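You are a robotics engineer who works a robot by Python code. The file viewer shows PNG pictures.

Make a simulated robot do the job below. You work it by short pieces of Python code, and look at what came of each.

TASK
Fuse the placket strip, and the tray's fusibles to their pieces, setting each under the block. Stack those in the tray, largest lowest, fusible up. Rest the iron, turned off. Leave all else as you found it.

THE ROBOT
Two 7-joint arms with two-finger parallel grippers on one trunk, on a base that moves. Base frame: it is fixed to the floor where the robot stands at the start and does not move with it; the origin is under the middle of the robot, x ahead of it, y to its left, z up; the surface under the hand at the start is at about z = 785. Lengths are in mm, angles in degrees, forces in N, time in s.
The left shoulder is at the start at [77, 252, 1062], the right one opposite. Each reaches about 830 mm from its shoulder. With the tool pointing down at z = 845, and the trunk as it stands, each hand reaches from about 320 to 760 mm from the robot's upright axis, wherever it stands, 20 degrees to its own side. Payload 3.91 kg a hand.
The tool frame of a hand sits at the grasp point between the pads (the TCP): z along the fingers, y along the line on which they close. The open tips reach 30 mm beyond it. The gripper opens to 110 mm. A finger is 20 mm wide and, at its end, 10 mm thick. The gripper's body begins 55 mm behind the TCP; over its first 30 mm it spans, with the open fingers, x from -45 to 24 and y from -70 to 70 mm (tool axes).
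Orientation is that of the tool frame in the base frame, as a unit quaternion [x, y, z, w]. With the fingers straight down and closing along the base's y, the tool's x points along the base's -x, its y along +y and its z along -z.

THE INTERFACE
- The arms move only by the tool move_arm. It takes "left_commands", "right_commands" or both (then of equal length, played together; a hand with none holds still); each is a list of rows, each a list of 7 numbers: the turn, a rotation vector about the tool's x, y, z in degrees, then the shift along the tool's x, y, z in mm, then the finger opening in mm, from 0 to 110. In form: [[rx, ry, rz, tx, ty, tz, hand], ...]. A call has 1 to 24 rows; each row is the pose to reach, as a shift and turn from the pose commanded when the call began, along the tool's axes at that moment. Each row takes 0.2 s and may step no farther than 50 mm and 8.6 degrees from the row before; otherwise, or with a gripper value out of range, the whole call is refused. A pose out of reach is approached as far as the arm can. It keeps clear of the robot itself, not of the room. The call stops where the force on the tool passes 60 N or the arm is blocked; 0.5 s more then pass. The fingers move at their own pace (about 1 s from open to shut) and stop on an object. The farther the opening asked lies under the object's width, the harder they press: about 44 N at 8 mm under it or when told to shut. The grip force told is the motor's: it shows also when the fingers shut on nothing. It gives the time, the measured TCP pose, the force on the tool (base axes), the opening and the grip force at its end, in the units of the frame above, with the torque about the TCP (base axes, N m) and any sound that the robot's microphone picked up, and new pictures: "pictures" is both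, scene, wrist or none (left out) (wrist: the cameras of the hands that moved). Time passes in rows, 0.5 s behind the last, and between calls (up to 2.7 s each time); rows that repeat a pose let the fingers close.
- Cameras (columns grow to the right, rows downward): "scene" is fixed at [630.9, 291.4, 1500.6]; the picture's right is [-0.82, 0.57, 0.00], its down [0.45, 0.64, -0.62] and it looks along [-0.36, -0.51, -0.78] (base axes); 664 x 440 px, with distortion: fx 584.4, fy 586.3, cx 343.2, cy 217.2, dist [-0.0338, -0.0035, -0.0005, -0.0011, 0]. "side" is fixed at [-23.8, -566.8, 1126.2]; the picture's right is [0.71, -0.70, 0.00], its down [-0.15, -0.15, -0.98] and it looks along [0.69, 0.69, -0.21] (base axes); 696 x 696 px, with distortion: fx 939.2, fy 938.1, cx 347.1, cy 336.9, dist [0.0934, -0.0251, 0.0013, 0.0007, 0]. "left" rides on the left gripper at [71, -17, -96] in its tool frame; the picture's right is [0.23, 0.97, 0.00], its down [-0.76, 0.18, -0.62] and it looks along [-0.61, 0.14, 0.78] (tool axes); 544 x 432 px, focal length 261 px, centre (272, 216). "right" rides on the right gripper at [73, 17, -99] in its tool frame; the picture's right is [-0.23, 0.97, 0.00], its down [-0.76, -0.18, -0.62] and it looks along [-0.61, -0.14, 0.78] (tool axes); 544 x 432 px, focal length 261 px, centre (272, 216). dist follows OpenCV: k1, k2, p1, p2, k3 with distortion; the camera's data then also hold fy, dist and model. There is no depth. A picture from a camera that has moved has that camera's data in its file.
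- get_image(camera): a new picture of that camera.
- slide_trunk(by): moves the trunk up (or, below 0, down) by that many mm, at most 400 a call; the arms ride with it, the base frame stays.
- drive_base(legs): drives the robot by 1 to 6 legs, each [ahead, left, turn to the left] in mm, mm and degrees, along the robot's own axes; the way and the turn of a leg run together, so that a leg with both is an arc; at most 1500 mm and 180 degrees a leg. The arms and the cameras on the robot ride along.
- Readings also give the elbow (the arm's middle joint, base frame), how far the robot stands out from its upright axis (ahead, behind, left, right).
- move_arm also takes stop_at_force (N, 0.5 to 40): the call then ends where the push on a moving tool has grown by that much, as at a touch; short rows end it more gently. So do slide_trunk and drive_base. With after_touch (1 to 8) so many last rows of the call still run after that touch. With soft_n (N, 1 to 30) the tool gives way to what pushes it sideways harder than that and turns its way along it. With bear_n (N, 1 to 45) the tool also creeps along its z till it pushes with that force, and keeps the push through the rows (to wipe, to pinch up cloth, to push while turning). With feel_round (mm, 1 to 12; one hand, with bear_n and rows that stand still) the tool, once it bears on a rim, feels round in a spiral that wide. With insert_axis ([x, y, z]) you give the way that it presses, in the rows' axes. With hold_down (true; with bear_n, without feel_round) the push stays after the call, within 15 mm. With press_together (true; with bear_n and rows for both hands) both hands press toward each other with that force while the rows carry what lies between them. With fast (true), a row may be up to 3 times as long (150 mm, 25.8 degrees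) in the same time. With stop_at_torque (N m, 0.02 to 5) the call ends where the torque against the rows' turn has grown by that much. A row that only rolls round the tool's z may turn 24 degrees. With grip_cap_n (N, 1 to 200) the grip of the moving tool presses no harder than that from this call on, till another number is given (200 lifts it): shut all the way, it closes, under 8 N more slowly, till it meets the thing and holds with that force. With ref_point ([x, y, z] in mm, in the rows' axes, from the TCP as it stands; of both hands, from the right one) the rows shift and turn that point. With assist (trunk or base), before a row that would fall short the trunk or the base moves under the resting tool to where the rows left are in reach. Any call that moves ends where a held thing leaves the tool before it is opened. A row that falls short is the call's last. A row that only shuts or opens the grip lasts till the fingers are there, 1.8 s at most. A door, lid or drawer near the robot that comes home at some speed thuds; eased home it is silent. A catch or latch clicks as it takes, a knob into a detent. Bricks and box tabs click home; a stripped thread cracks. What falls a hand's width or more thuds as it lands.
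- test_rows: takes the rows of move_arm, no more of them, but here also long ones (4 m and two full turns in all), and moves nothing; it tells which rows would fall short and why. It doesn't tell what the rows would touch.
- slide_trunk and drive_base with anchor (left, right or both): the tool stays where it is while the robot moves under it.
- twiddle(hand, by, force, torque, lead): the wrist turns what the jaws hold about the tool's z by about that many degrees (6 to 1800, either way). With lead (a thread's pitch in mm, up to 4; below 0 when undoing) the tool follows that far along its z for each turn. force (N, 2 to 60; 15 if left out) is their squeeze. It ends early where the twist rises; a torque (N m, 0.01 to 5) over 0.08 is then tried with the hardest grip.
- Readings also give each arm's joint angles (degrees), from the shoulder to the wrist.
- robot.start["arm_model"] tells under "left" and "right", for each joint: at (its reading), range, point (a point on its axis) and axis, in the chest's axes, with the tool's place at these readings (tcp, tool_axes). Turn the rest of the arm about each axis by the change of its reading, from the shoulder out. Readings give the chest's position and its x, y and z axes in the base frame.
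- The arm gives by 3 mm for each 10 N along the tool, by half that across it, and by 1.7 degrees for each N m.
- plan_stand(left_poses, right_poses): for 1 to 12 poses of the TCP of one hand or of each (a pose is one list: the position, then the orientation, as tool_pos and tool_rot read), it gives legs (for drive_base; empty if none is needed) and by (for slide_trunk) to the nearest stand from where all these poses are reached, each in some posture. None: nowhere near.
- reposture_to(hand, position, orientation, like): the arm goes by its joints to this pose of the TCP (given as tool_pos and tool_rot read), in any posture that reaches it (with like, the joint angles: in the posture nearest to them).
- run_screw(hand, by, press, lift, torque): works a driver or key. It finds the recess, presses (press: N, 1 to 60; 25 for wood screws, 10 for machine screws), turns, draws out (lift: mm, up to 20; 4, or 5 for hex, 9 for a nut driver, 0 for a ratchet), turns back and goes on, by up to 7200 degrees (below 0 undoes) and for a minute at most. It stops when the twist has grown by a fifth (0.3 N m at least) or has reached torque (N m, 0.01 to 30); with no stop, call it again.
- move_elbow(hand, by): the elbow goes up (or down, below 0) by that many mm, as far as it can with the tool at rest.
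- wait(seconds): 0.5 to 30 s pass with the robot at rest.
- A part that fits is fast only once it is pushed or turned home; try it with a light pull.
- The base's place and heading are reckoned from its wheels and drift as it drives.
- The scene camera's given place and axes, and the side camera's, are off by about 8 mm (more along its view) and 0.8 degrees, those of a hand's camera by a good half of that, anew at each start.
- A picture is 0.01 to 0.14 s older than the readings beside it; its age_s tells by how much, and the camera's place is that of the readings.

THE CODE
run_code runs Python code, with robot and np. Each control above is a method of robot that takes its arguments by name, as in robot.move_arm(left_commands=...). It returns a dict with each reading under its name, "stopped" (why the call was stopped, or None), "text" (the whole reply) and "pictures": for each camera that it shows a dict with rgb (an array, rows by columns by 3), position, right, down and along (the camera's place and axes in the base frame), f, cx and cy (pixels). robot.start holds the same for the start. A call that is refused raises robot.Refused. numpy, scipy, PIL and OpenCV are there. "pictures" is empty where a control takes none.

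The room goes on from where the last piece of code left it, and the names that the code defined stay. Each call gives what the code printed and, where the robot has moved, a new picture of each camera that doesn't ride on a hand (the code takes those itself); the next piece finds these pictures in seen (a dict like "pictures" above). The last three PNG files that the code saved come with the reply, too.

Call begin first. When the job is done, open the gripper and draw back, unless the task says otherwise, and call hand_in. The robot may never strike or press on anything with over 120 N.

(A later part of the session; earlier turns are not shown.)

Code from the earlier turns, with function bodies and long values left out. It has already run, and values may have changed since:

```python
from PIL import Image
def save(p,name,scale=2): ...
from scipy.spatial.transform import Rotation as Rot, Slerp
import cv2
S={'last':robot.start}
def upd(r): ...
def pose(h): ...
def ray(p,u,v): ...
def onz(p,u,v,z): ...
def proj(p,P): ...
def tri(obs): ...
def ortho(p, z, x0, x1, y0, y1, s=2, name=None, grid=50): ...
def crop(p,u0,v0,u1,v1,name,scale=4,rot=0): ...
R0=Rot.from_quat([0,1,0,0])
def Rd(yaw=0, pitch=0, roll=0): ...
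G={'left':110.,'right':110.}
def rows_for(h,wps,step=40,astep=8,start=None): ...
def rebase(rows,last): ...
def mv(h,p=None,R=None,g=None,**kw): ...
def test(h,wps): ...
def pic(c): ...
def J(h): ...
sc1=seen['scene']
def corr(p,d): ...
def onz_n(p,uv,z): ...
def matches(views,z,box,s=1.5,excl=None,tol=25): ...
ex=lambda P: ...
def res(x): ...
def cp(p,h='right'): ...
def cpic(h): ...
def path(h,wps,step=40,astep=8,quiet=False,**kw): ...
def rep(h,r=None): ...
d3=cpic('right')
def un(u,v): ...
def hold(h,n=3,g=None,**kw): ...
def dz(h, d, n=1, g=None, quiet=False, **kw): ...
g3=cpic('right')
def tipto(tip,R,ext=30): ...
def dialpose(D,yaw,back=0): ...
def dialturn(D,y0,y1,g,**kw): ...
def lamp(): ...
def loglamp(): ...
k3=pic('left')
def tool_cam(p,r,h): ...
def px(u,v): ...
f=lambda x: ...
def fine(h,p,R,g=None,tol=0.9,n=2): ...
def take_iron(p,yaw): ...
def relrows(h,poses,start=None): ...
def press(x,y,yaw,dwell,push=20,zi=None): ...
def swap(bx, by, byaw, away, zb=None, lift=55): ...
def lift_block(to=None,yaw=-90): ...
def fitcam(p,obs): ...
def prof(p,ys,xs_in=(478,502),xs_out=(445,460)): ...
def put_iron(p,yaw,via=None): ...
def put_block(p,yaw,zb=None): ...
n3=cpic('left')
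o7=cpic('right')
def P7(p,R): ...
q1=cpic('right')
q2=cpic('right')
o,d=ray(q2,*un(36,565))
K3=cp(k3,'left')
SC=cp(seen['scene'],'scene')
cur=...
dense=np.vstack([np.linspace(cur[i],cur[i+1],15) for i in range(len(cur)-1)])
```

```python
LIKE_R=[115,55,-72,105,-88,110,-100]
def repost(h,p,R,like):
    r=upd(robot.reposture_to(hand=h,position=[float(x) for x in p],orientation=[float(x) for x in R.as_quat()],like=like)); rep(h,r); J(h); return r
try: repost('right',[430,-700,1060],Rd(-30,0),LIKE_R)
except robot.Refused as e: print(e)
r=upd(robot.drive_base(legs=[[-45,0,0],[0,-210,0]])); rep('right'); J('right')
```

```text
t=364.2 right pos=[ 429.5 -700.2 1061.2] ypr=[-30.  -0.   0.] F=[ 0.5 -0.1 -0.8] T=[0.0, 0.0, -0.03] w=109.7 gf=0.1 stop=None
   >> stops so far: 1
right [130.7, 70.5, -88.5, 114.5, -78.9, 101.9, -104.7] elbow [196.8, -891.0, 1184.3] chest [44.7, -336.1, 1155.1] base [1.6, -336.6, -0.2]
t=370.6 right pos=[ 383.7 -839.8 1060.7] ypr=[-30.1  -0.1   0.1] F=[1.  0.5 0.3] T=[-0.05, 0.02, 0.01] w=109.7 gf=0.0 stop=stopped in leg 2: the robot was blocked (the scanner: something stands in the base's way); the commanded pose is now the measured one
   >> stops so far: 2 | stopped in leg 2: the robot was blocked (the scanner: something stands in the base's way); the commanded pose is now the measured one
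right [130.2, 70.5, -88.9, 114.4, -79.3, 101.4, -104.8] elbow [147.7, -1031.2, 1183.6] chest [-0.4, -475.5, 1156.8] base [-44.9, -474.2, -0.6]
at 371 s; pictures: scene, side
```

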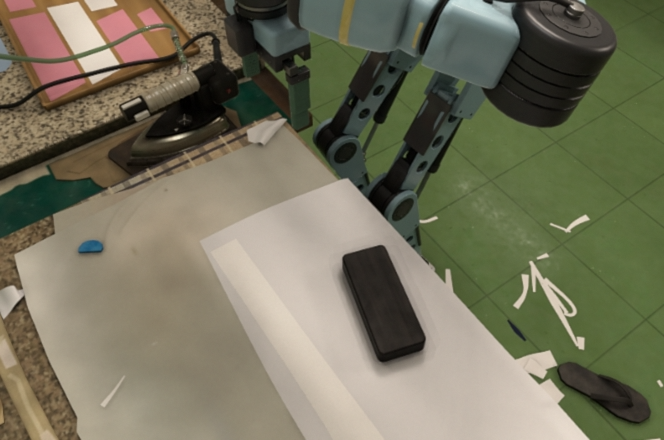

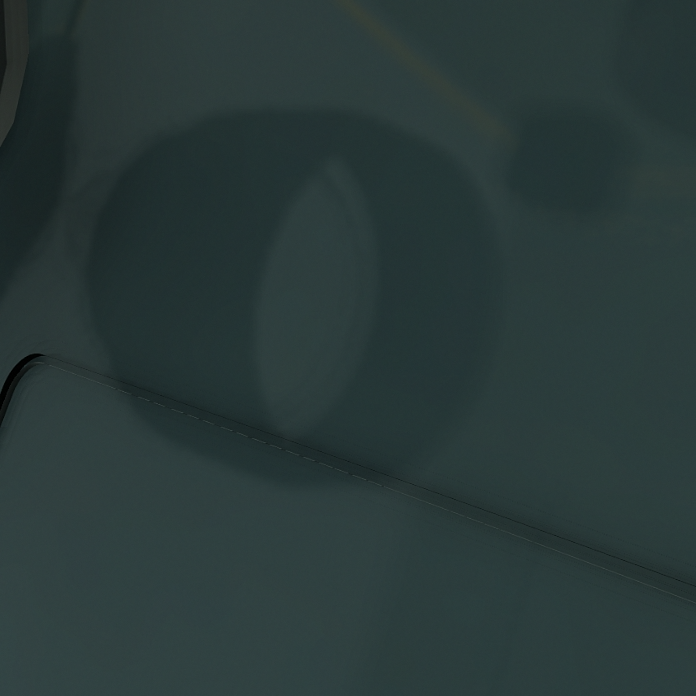

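```python
def drive_to(x,y,first_x=True):
    bx,by,hd=S['last']['robot x, y, heading']; c,s=np.cos(np.radians(hd)),np.sin(np.radians(hd))
    def leg(dx,dy,t=0): return [float(c*dx+s*dy),float(-s*dx+c*dy),float(t)]
    legs=[]
    dx,dy=x-bx,y-by
    parts=[(dx,0),(0,dy)] if first_x else [(0,dy),(dx,0)]
    for a,b in parts:
        if abs(a)+abs(b)>6: legs.append(leg(a,b))
    if abs(hd)>1.5: legs.append([0,0,float(-hd)])
    if not legs: return None
    r=upd(robot.drive_base(legs=legs)); print('base',r['robot x, y, heading'],r['stopped']); return r
drive_to(-72,-680)
mv('right',[470,-960,1020],Rd(0,0)); s1=cpic('right'); save(s1,'c1.png'); J('right')
ortho(s1,757,280,660,-1260,-680,s=2,name='o1.png')
```

```text
base [-67.6, -675.9, -0.1] None
t=374.8 right pos=[ 471.8 -960.4 1020. ] ypr=[ 0.1 -0.   0. ] F=[ 0.5 -0.4 -0.1] T=[0.03, 0.05, 0.0] w=109.7 gf=0.1 stop=None
   >> stops so far: 2
right [124.4, 48.1, -91.3, 93.7, -84.1, 94.8, -134.3] elbow [236.6, -1156.8, 1183.4] chest [-24.1, -678.3, 1154.6] base [-67.5, -676.4, -0.1]
at 375 s; pictures: scene, side, c1.png, o1.png
```

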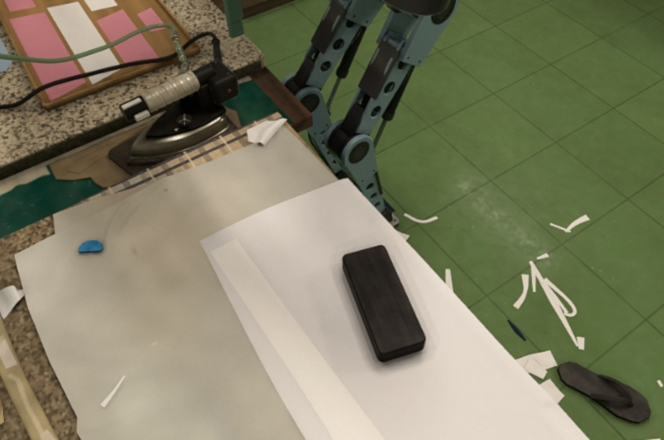

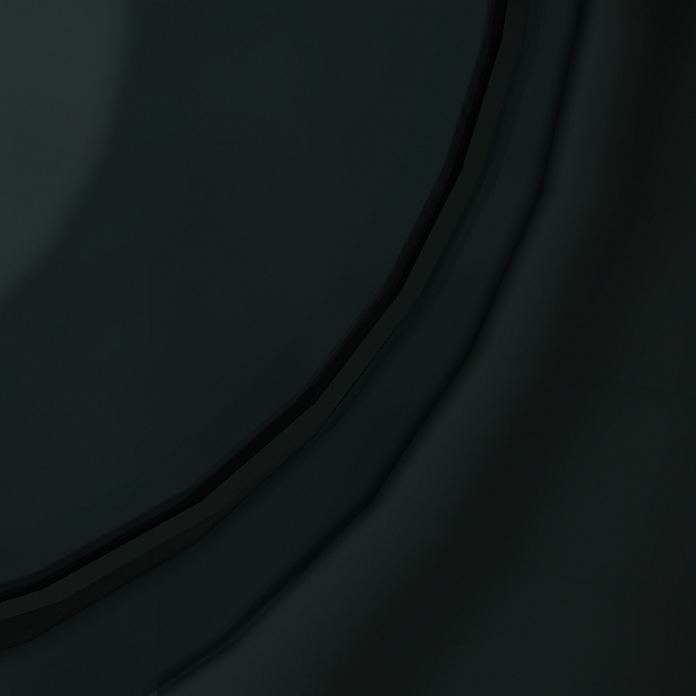

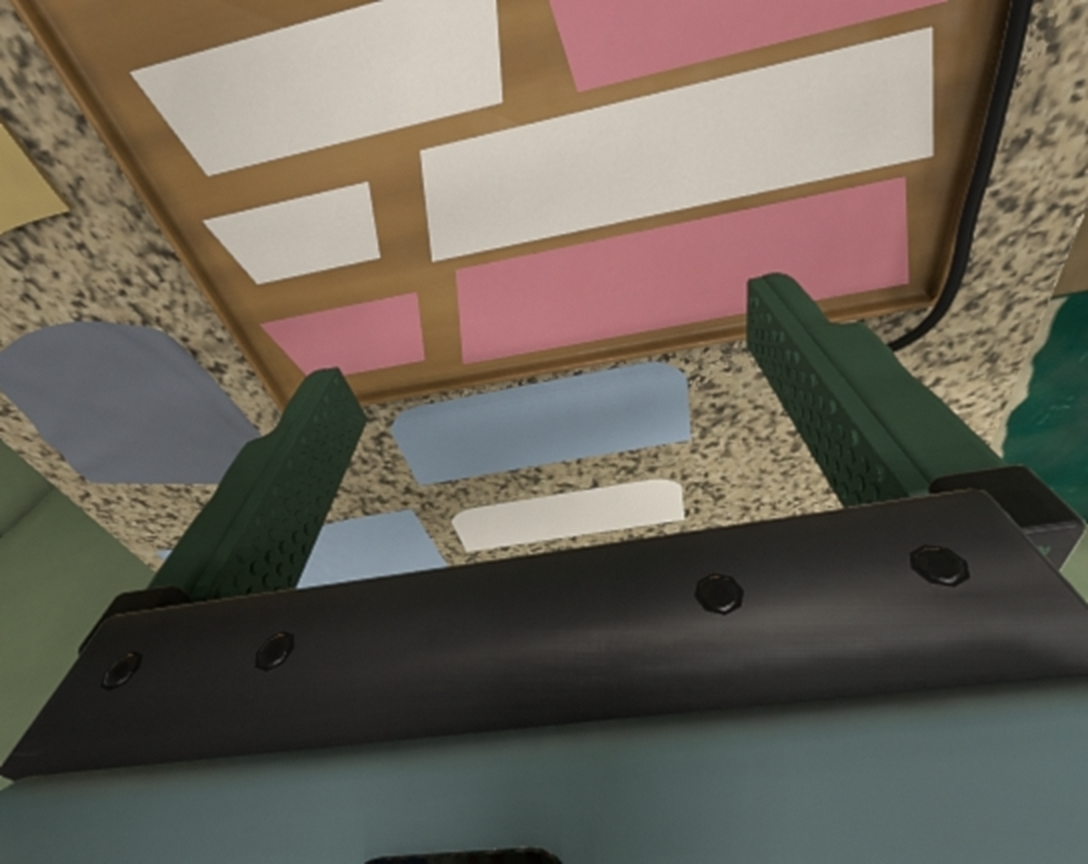

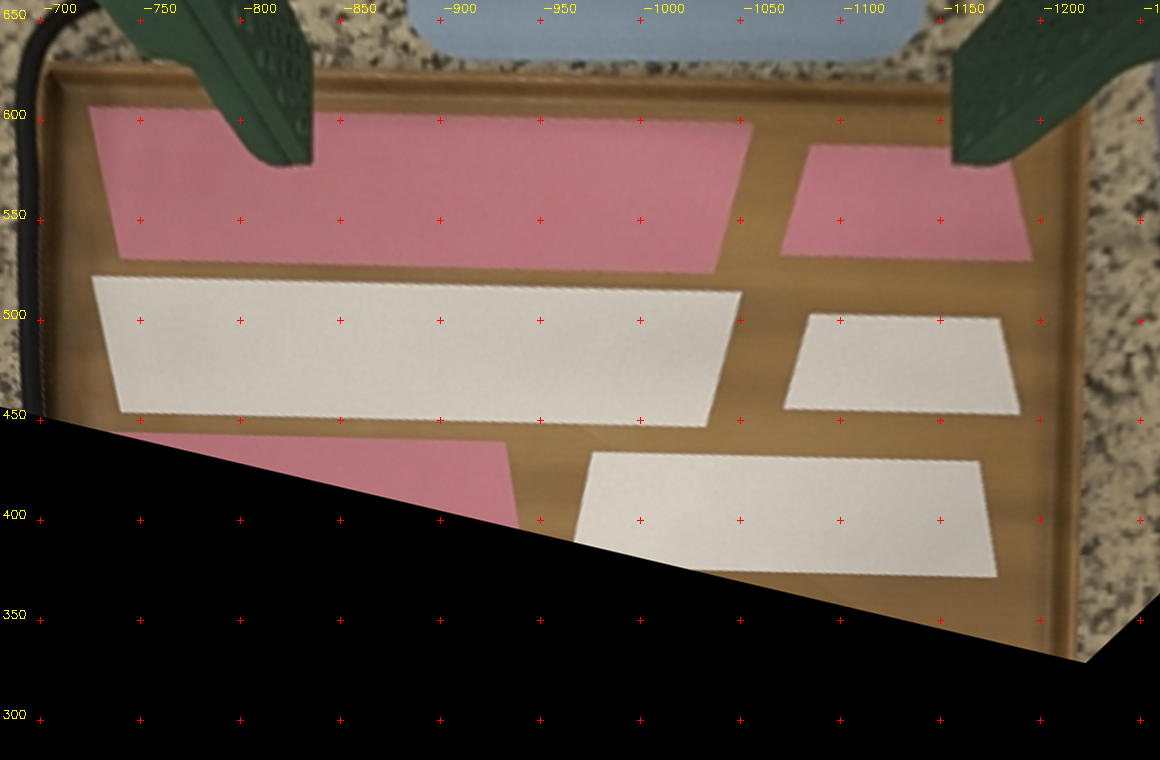

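```python
cl=[]
for c in ([484,-900],[478,-1130],[403,-1070],[333,-1045]):
    mv('right',[c[0]+35,c[1],812],Rd(0,0),quiet=True); cl.append(cpic('right'))
    mv('right',[c[0]+35,c[1],830],Rd(0,0),quiet=True)
mv('right',[400,-960,1020],Rd(0,-8)); s2=cpic('right'); ortho(s2,757,280,660,-1260,-680,s=2,name='o1.png')
Image.fromarray(np.vstack([np.hstack([c['rgb'][:250] for c in cc]) for cc in (cl[:2],cl[2:])])).save('c1.png')
def hp(p,P,w=90,h=50,k=8):
    u,v=proj(p,P)[0].astype(int); v=max(v,h//2); g=p['rgb'][v-h//2:v+h//2,u-w//2:u+w//2].astype(np.float32)
    m=cv2.GaussianBlur(g,(0,0),8); return cv2.resize(np.clip((g-m)*k+128,0,255).astype(np.uint8),None,fx=6,fy=6,interpolation=cv2.INTER_CUBIC)
t=[hp(c,list(q)+[757]) for c,q in zip(cl,([484,-900],[478,-1130],[403,-1070],[333,-1045]))]+[hp(g3,[490,-150,782]),hp(n3,[490,150,782])]
Image.fromarray(np.vstack([np.hstack(t[i:i+2]) for i in (0,2,4)])).save('c2.png')
```

```text
t=384.8 right pos=[ 402.1 -959.3 1018.3] ypr=[-0.3 -8.  -0.4] F=[ 0.4 -0.1 -1. ] T=[-0.03, 0.03, 0.02] w=109.7 gf=0.0 stop=None
   >> stops so far: 2
at 385 s; pictures: scene, side, o1.png, c1.png, c2.png
```

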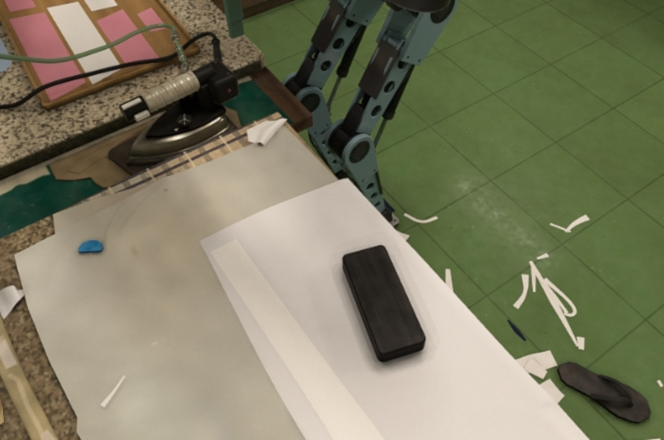

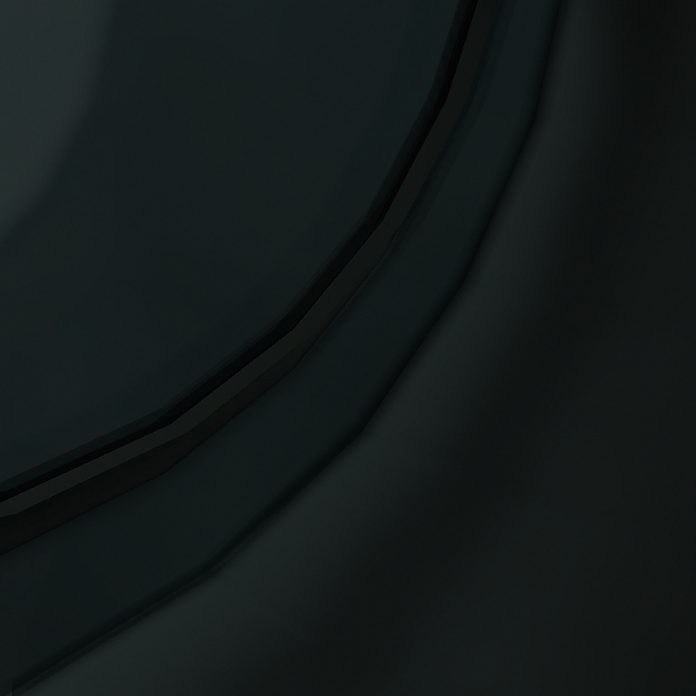

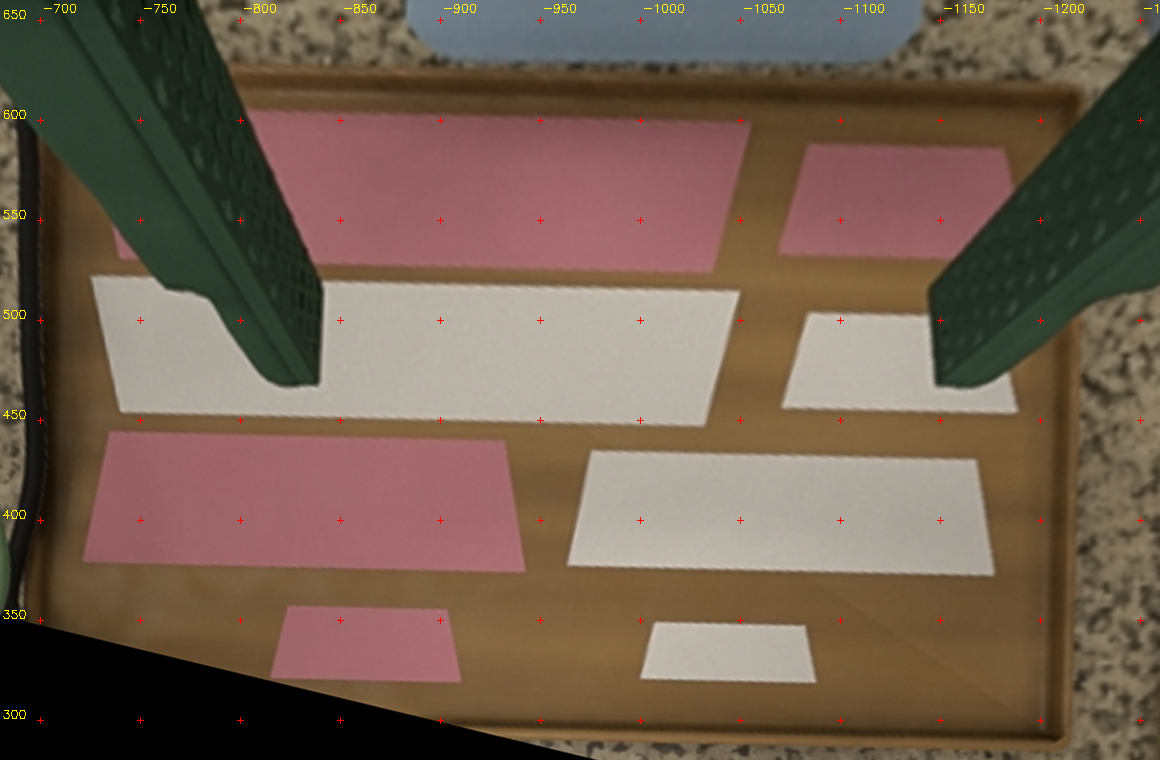

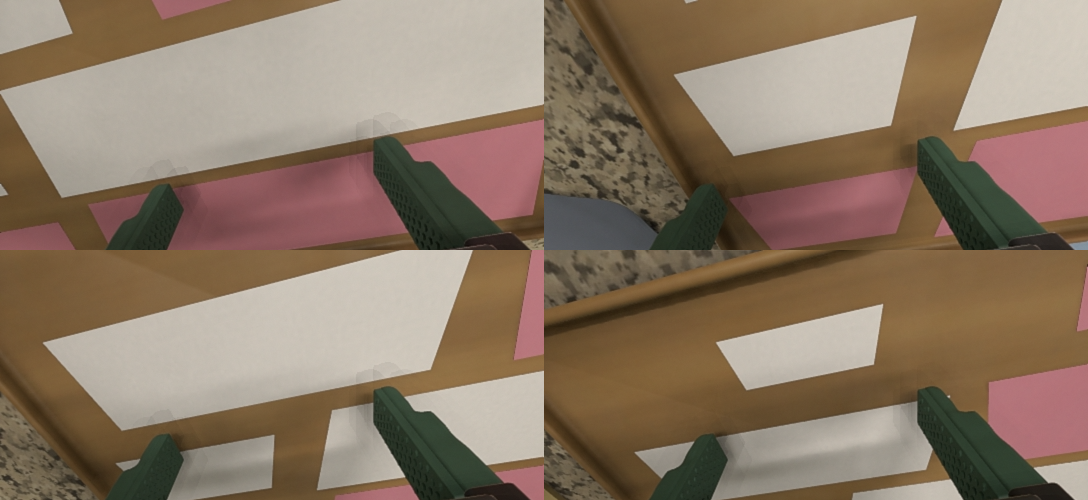

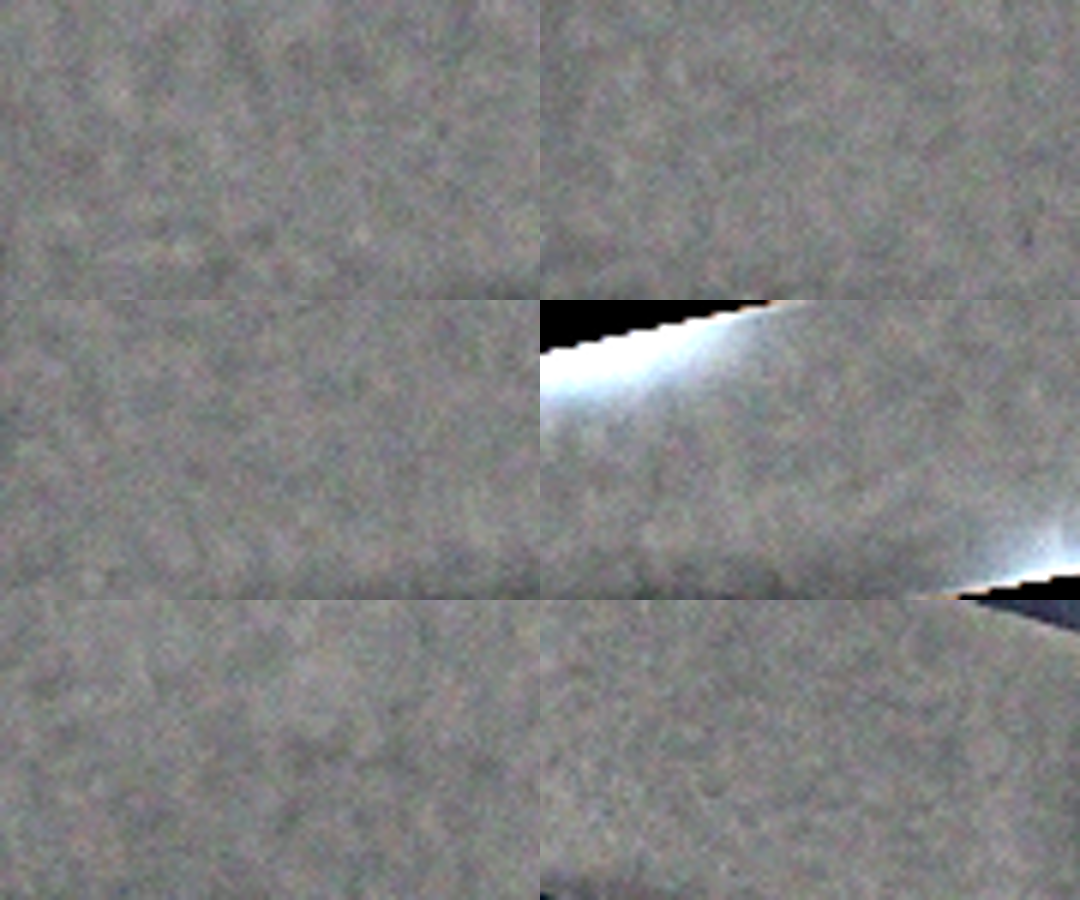

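```python
def rep(h,r=None):
    r=r or S['last']
    p=np.array(r[h+'_tool_pos']); R=Rot.from_quat(r[h+'_tool_rot'])
    e=(R*R0.inv()).as_euler('ZYX',degrees=True)
    print(f"t={r['time_s']} {h} pos={p} ypr={np.array([e[0],-e[1],e[2]])} F={np.array(r[h+'_wrist_force'])} T={r[h+'_wrist_torque']} w={r[h+'_gripper_width']} gf={r[h+'_grip_force']}")
    extra=[l for l in r['text'].split('\n') if l.strip() and not any(l.startswith(k) for k in ['time_s','left_','right_','trunk travel','robot x','stands out','chest ','left joints allow','right joints allow','stops so far'])]
    if extra: print('   >>',' | '.join(extra)[:300])
def masks(rgb):
    f=cv2.GaussianBlur(rgb.astype(np.float32),(0,0),0.7); r,g,b=f[...,0],f[...,1],f[...,2]; s=r+g+b+1
    pink=((r-g)/s>0.085)&((b-g)/s>-0.015)&(s>150)
    white=(np.abs(r-b)/s<0.06)&(s>380)&(np.abs(r-g)/s<0.04)
    return pink,white
def quad(p,z,kind,seed,box,s=2,mask=None):
    x0,x1,y0,y1=box; im=ortho(p,z,x0,x1,y0,y1,s=s,grid=0)
    m=(masks(im)[0 if kind=='pink' else 1] if mask is None else mask(im)).astype(np.uint8)
    m=cv2.morphologyEx(m,cv2.MORPH_OPEN,np.ones((3,3),np.uint8))
    n,lab,st,ce=cv2.connectedComponentsWithStats(m)
    r,c=(x1-seed[0])*s,(y1-seed[1])*s
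    cand=[i for i in range(1,n) if st[i,4]>300*s*s*0.5]
    k=min(cand,key=lambda i:np.hypot(ce[i][0]-c,ce[i][1]-r))
    ct=max(cv2.findContours((lab==k).astype(np.uint8),cv2.RETR_EXTERNAL,cv2.CHAIN_APPROX_NONE)[0],key=len)
    hull=cv2.convexHull(ct)
    for eps in np.arange(2,60,1):
        ap=cv2.approxPolyDP(hull,float(eps),True)
        if len(ap)<=4: break
    V=ap[:,0].astype(float); pts=ct[:,0].astype(float); lines=[]
    for i in range(4):
        a,b=V[i],V[(i+1)%4]; L=np.linalg.norm(b-a); t=(b-a)/L; nn=np.array([-t[1],t[0]])
        u=(pts-a)@t; w=(pts-a)@nn; sel=(u>0.1*L)&(u<0.9*L)&(np.abs(w)<2.5*s)
        vx,vy,px_,py_=cv2.fitLine(pts[sel].astype(np.float32),cv2.DIST_HUBER,0,0.01,0.01).ravel(); lines.append((np.array([px_,py_]),np.array([vx,vy])))
    Q=[]
    for i in range(4):
        (a,t),(b,u)=lines[i-1],lines[i]; k_=np.linalg.solve(np.array([t,-u]).T,b-a); q=a+k_[0]*t; Q.append([x1-q[1]/s,y1-q[0]/s])
    return order(np.array(Q))
def order(Q):
    # counter-clockwise, first edge = the longest side
    c=Q.mean(0); Q=Q[np.argsort(np.arctan2(Q[:,1]-c[1],Q[:,0]-c[0]))]
    L=np.linalg.norm(np.roll(Q,-1,0)-Q,axis=1); return np.roll(Q,-int(np.argmax(L)),0)
def desc(Q):
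    a=Q[1]-Q[0]; b=Q[2]-Q[3]; d=a+b; ang=np.degrees(np.arctan2(d[1],d[0])); t=d/np.linalg.norm(d); n=np.array([-t[1],t[0]])
    return dict(c=Q.mean(0).round(1),ang=round(float(ang),2),L=round(float(np.linalg.norm(a)),1),l=round(float(np.linalg.norm(b)),1),W=round(float(((Q[2]+Q[3]-Q[0]-Q[1])/2)@n),1))
TB=(280,660,-1260,-680)
for nm,p,kind,seed in [('P1',s1,'pink',(565,-890)),('F1',s1,'white',(484,-890)),('P2',s2,'pink',(408,-832)),('F2',s2,'white',(403,-1070)),('P3',s1,'pink',(559,-1133)),('F3',s1,'white',(478,-1130)),('P4',s2,'pink',(338,-863)),('F4',s2,'white',(334,-1044))]:
    print(nm,desc(quad(p,757,kind,seed,TB)))
mv('right',[335,-955,810],Rd(0,0),0,quiet=True)
mv('right',[335,-955,795],Rd(0,0),0,quiet=True)
r=dz('right',-16,16,stop_at_force=3); hold('right',3)
dz('right',25,2)
```

```text
P1 {'c': array([ 564.8, -889.2], dtype=float32), 'ang': 88.62, 'L': 330.6, 'l': 294.9, 'W': 73.5}
F1 {'c': array([ 484.3, -887.2], dtype=float32), 'ang': 88.59, 'L': 323.2, 'l': 291.4, 'W': 66.3}
P2 {'c': array([ 409.3, -832.5], dtype=float32), 'ang': -91.4, 'L': 219.5, 'l': 196.0, 'W': 63.6}
F2 {'c': array([  403.7, -1070.9], dtype=float32), 'ang': -91.34, 'L': 211.6, 'l': 190.8, 'W': 55.9}
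P3 {'c': array([  557.6, -1134. ], dtype=float32), 'ang': -93.83, 'L': 122.8, 'l': 98.2, 'W': 50.5}
F3 {'c': array([  478.2, -1131.4], dtype=float32), 'ang': -91.39, 'L': 116.6, 'l': 92.7, 'W': 46.1}
P4 {'c': array([ 338.2, -863.1], dtype=float32), 'ang': -91.34, 'L': 94.0, 'l': 78.2, 'W': 34.8}
F4 {'c': array([  334.1, -1044.2], dtype=float32), 'ang': -91.26, 'L': 85.7, 'l': 74.1, 'W': 27.1}
t=389.5 right pos=[ 335.4 -954.6  789.9] ypr=[ 0.   0.1 -0.2] F=[ 0.1  0.2 -0.2] T=[0.0, -0.01, -0.04] w=0.0 gf=32.1
   >> stopped in row 9 (right hand): the force on the tool changed by as much as was asked; the commanded pose now lies on the row's line, as far along as the tool got
t=390.2 right pos=[ 334.9 -954.3  790. ] ypr=[ 0.   0.1 -0.2] F=[-0.2 -0.6  0.6] T=[-0.01, -0.02, -0.03] w=0.0 gf=32.1
t=391.1 right pos=[ 336.4 -954.6  815.2] ypr=[ 0.   0.2 -0.2] F=[-0.5  0.   0.2] T=[-0.01, 0.01, 0.0] w=0.0 gf=31.9
at 391 s; pictures: scene, side
```

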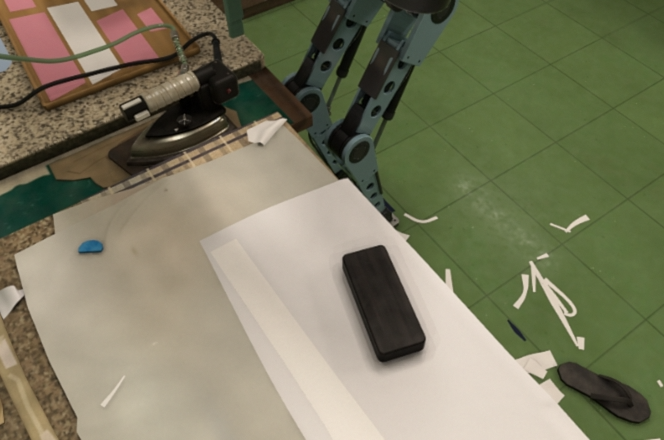

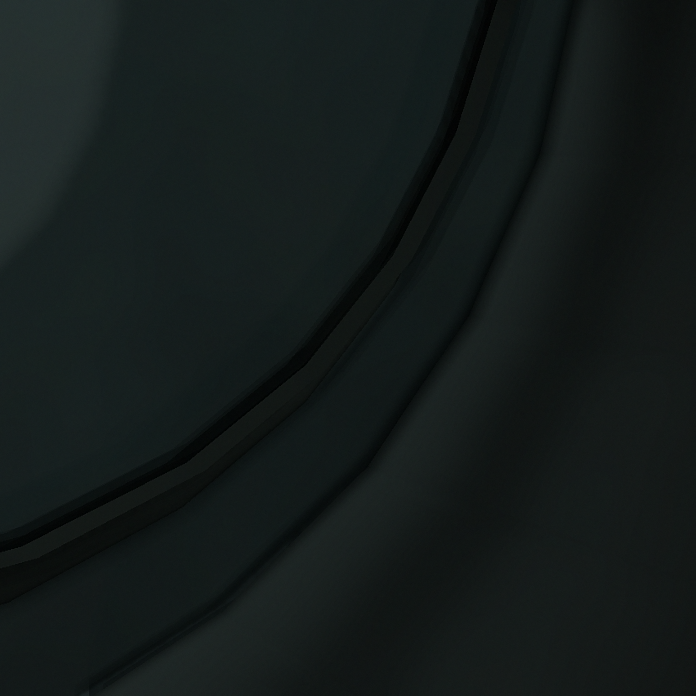

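```python
ZT=789.5
tgt=np.array([338.2,-863.1,ZT+8]); mv('right',tgt+[0,0,15],Rd(-1.3),30,quiet=True); mv('right',tgt,Rd(-1.3),30,quiet=True); fine('right',tgt,Rd(-1.3))
u0=cpic('right')
dz('right',-(pose('right')[0][2]-ZT-1.5),2)
r=hold('right',5,30,bear_n=4)
u1=cpic('right')
r=upd(robot.move_arm(right_commands=[[0,0,0,0,0,0,g] for g in (24,18,12,6,0,0,0)],bear_n=4)); G['right']=0; rep('right')
u2=cpic('right')
dz('right',40,5)
u3=cpic('right')
def tile(ps,name,box=(100,40,444,290),k=1.6):
    ims=[cv2.resize(p['rgb'][box[1]:box[3],box[0]:box[2]],None,fx=k,fy=k,interpolation=cv2.INTER_CUBIC) for p in ps]
    if len(ims)%2: ims.append(np.zeros_like(ims[0]))
    Image.fromarray(np.vstack([np.hstack(ims[i:i+2]) for i in range(0,len(ims),2)])).save(name)
tile([u0,u1,u2,u3],'c1.png')
```

```text
t=395.1 right pos=[ 338.2 -863.1  791.7] ypr=[-1.3  0.3  0. ] F=[ 0.1 -0.7  2.3] T=[0.0, -0.01, 0.02] w=29.8 gf=0.1
t=396.4 right pos=[ 338.2 -863.   791.7] ypr=[-1.3  0.3  0. ] F=[0.8 0.1 6.2] T=[0.02, -0.01, -0.01] w=29.8 gf=0.1
t=403.6 right pos=[ 337.9 -863.1  791.7] ypr=[-1.1  0.2 -0.2] F=[ 1.  -0.1  2.4] T=[0.02, -0.04, 0.0] w=1.6 gf=40.1
t=405.0 right pos=[ 337.  -863.9  829.8] ypr=[-1.1  0.1 -0.2] F=[-0.3 -0.9  0.4] T=[0.0, -0.02, -0.02] w=1.6 gf=39.5
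at 405 s; pictures: scene, side, c1.png
```

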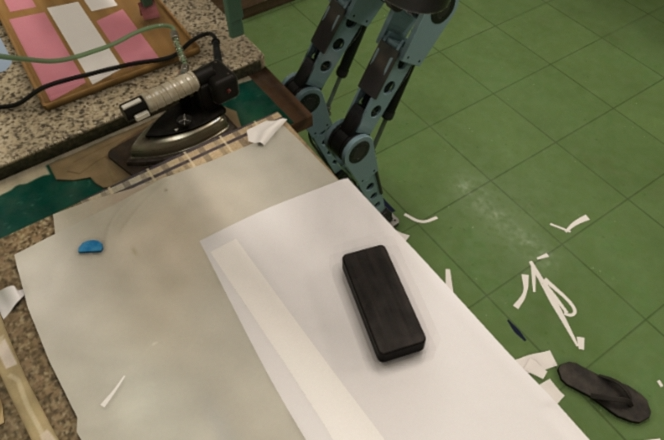

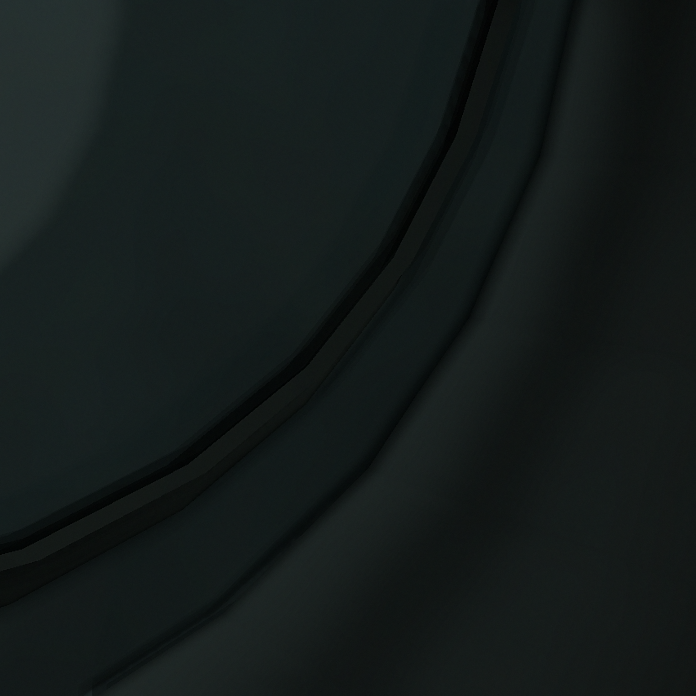

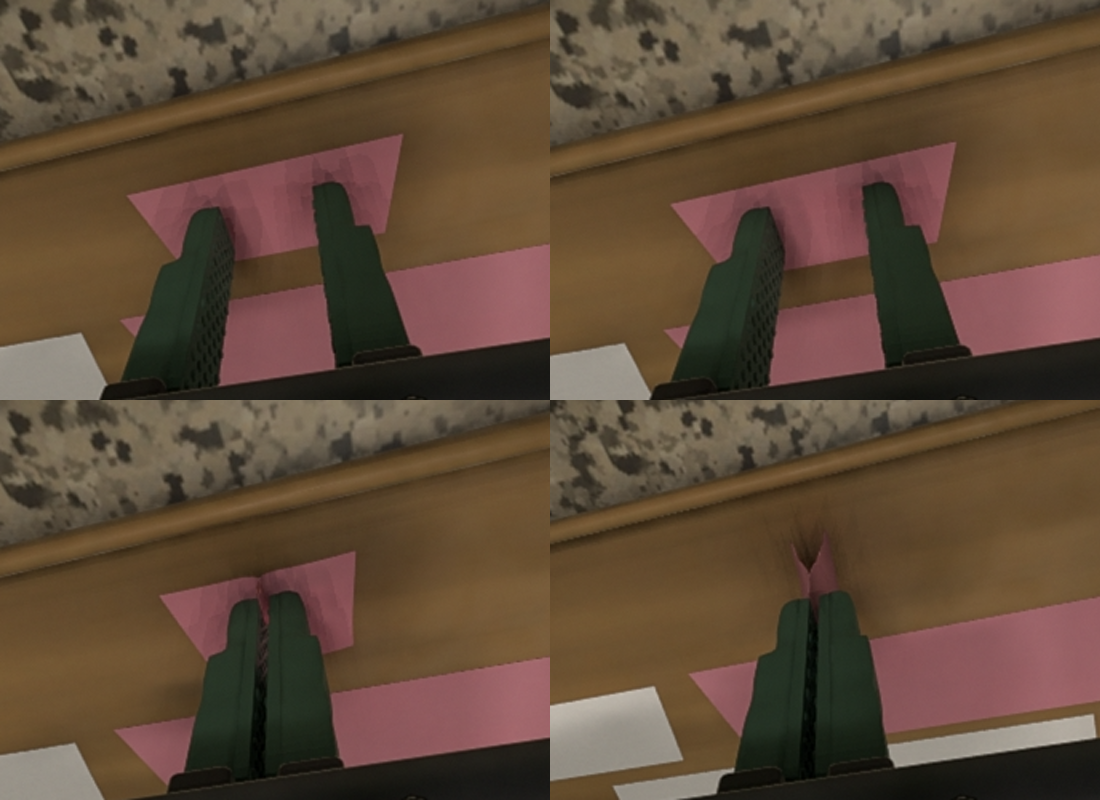

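```python
v=[]
dz('right',-14,3,quiet=True); v.append(cpic('right'))
dz('right',-12,3,quiet=True); v.append(cpic('right'))
dz('right',-(pose('right')[0][2]-794),3); v.append(cpic('right'))
r=upd(robot.move_arm(right_commands=[[0,0,0,0,0,0,g] for g in (10,20,32,32)])); G['right']=32; rep('right'); v.append(cpic('right'))
dz('right',30,4); v.append(cpic('right'))
dz('right',[30,0,0],2,g=80,quiet=True); v.append(cpic('right'))
tile(v,'c1.png')
print(desc(quad(v[-1],759.5,'pink',(338,-863),(290,380,-950,-780),s=4)))
```

```text
t=407.9 right pos=[ 338.  -863.1  793.9] ypr=[-1.1  0.1 -0.2] F=[ 0.9 -0.5 -1. ] T=[0.04, 0.0, 0.02] w=1.6 gf=40.0
t=409.2 right pos=[ 337.9 -863.1  793.8] ypr=[-1.1  0.1 -0.2] F=[-0.2  0.2 -0.2] T=[-0.01, 0.0, 0.0] w=32.5 gf=0.1
t=410.5 right pos=[ 338.2 -863.2  823.1] ypr=[-1.1  0.2 -0.2] F=[ 0.4 -0.2  0.3] T=[-0.01, 0.0, 0.0] w=32.5 gf=0.0
{'c': array([ 339. , -868.7], dtype=float32), 'ang': -90.88, 'L': 71.6, 'l': 60.1, 'W': 35.3}
at 411 s; pictures: scene, side, c1.png
```

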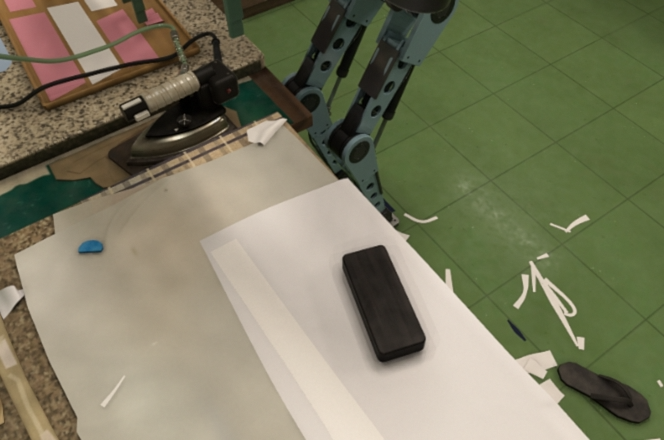

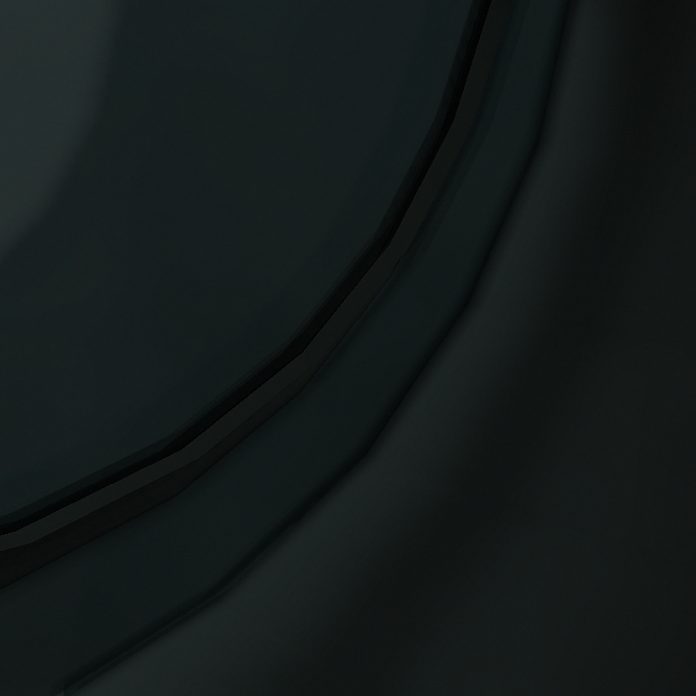

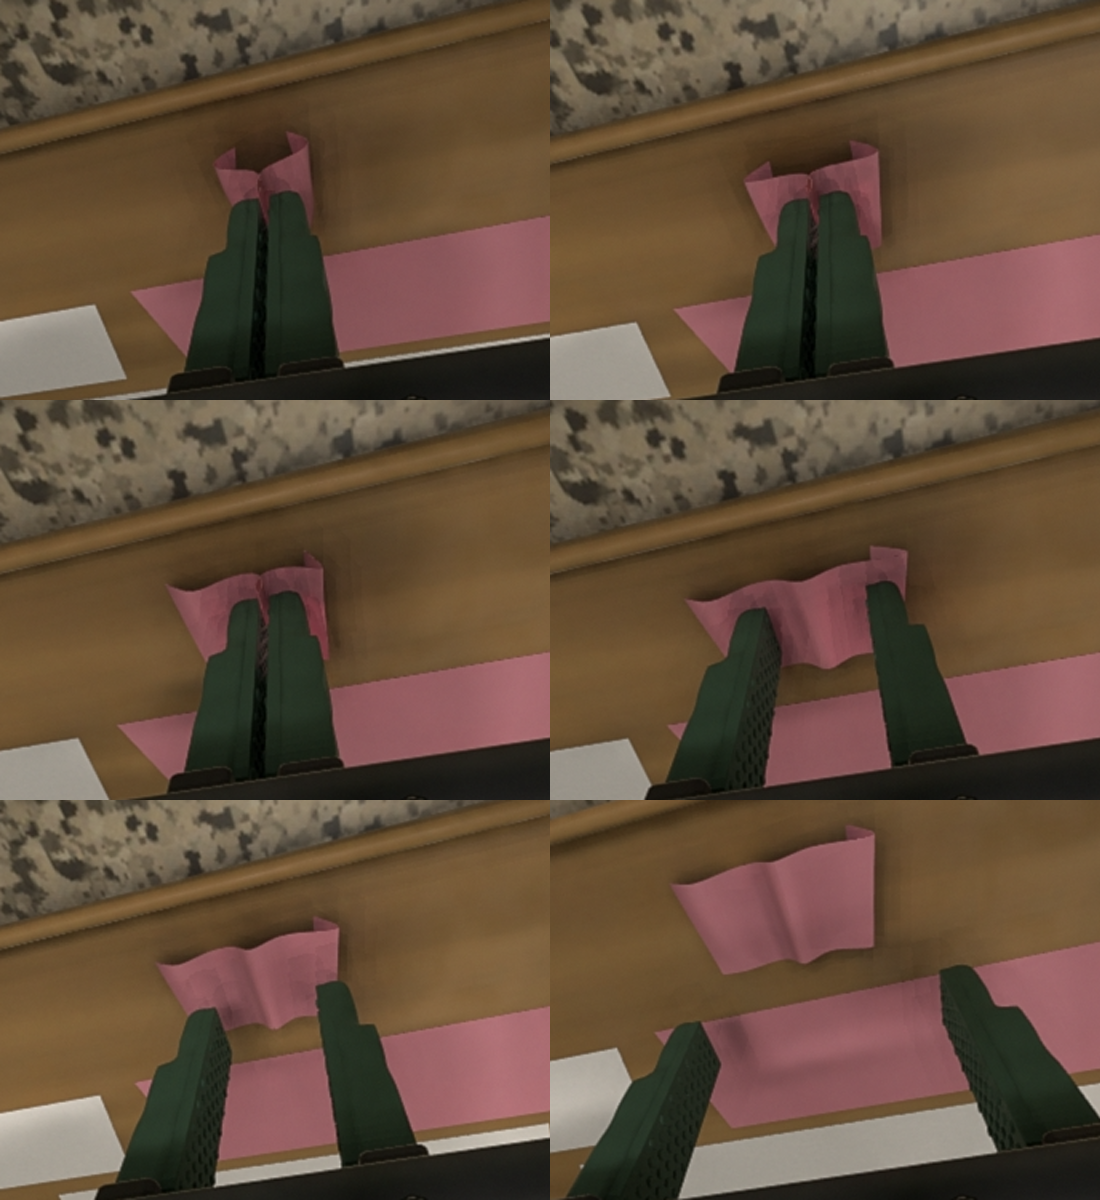

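```python
ortho(v[-1],760.5,300,380,-930,-800,s=8,name='o1.png',grid=10)
def pinch(xy,yaw,zt,op=24,force=4,h='right',keep=None):
    t=np.array([xy[0],xy[1],zt+10]); R=Rd(yaw)
    mv(h,t+[0,0,20],R,op,quiet=True); mv(h,t,R,op,quiet=True); fine(h,t,R,tol=0.7,n=3)
    dz(h,-(pose(h)[0][2]-zt-0.5),2,quiet=True)
    r=upd(robot.move_arm(**{h+'_commands':[[0,0,0,0,0,0,op]]*4},bear_n=force)); rep(h)
    if keep is not None: keep.append(cpic(h))
    gs=list(np.arange(op-8,0,-8))+[0,0]
    r=upd(robot.move_arm(**{h+'_commands':[[0,0,0,0,0,0,float(g)] for g in gs]},bear_n=force)); G[h]=0; rep(h)
    if keep is not None: keep.append(cpic(h))
    return pose(h)[0]
```

```text
at 411 s; pictures: o1.png
```

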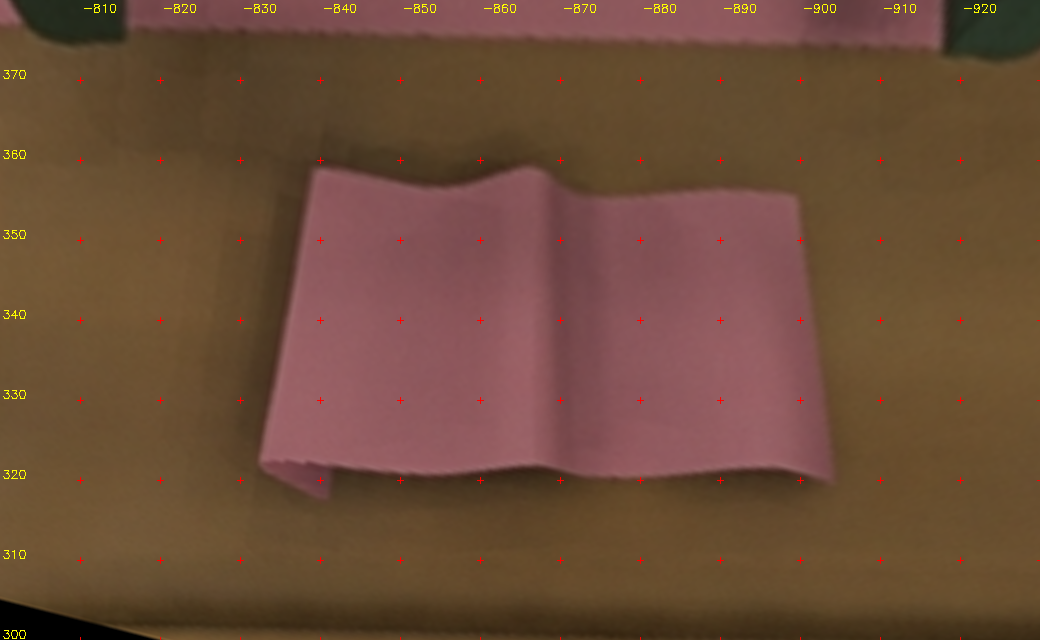

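```python
v=[]
pp=pinch((338.5,-883),-1.3,ZT+1.5,24,keep=v)
dz('right',30,4,quiet=True); v.append(cpic('right'))
dz('right',60,6,quiet=True); upd(robot.wait(seconds=1)); v.append(cpic('right'))
tile(v,'c1.png',box=(120,10,420,230),k=1.8)
```

```text
t=416.6 right pos=[ 338.2 -882.8  790.7] ypr=[-1.  -0.   0.2] F=[-0.4 -0.4  2.2] T=[-0.02, -0.02, 0.02] w=24.3 gf=0.4
t=418.0 right pos=[ 338.4 -883.   790.7] ypr=[-1.   0.1  0.2] F=[1.2 0.1 2.7] T=[0.01, -0.02, -0.05] w=1.3 gf=44.6
at 422 s; pictures: scene, side, c1.png
```

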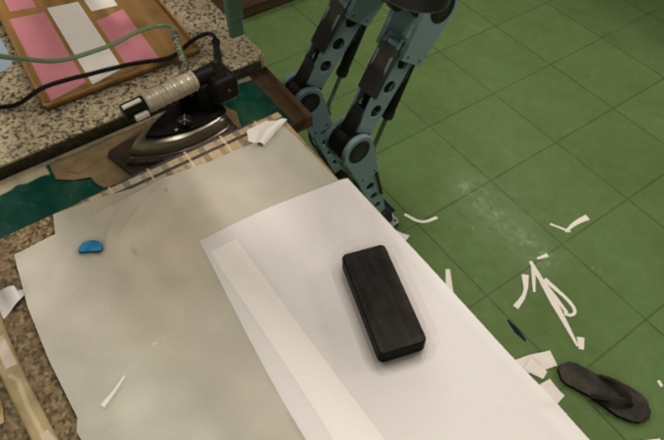

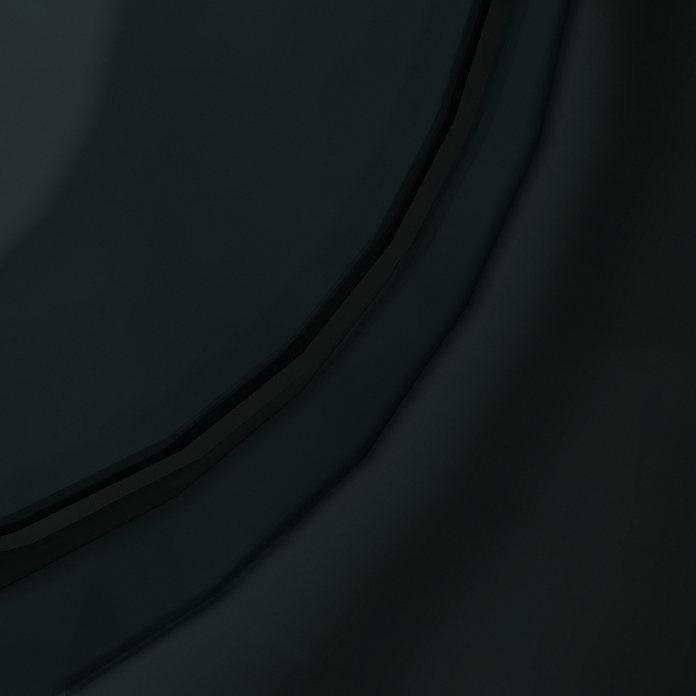

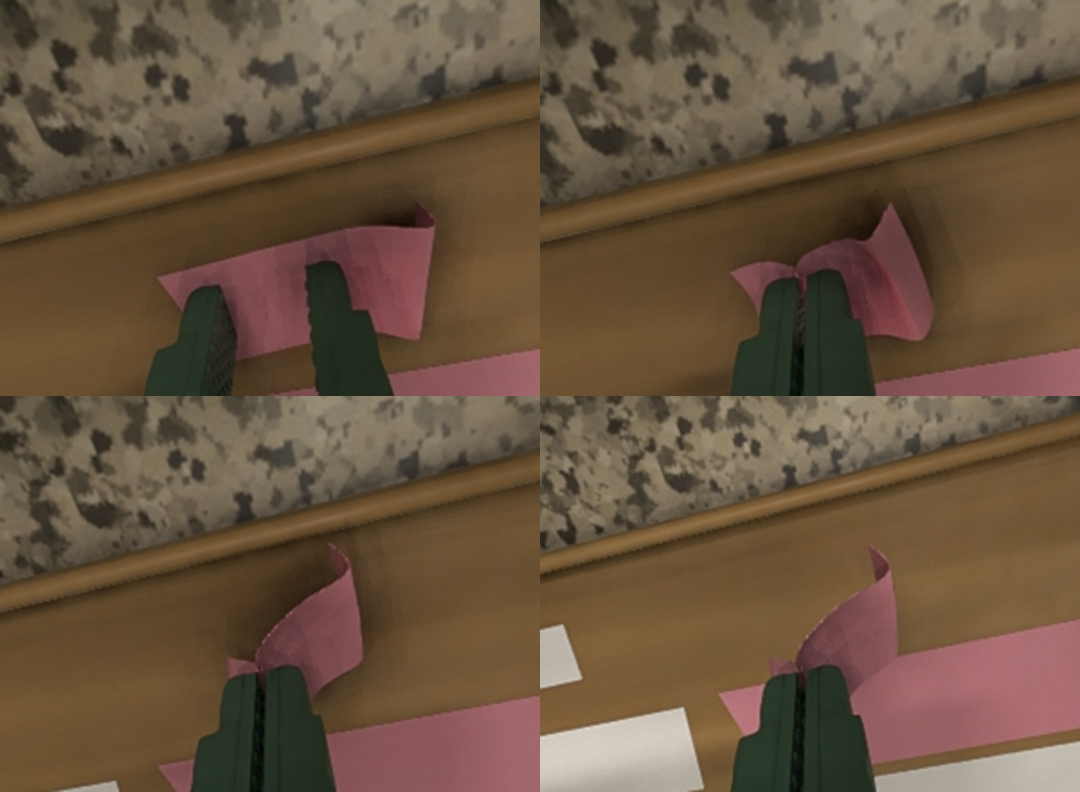

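```python
v=[]
mv('right',[338,-845,ZT+50],Rd(-1.3),quiet=True,step=20); v.append(cpic('right'))
mv('right',[338,-850,ZT+32],Rd(-1.3),quiet=True,step=5); v.append(cpic('right'))
mv('right',[338,-875,ZT+18],Rd(-1.3),quiet=True,step=5); v.append(cpic('right'))
mv('right',[338,-900,ZT+7],Rd(-1.3),quiet=True,step=5); v.append(cpic('right'))
tile(v,'c1.png',box=(120,10,420,230),k=1.8)
```

```text
at 431 s; pictures: scene, side, c1.png
```

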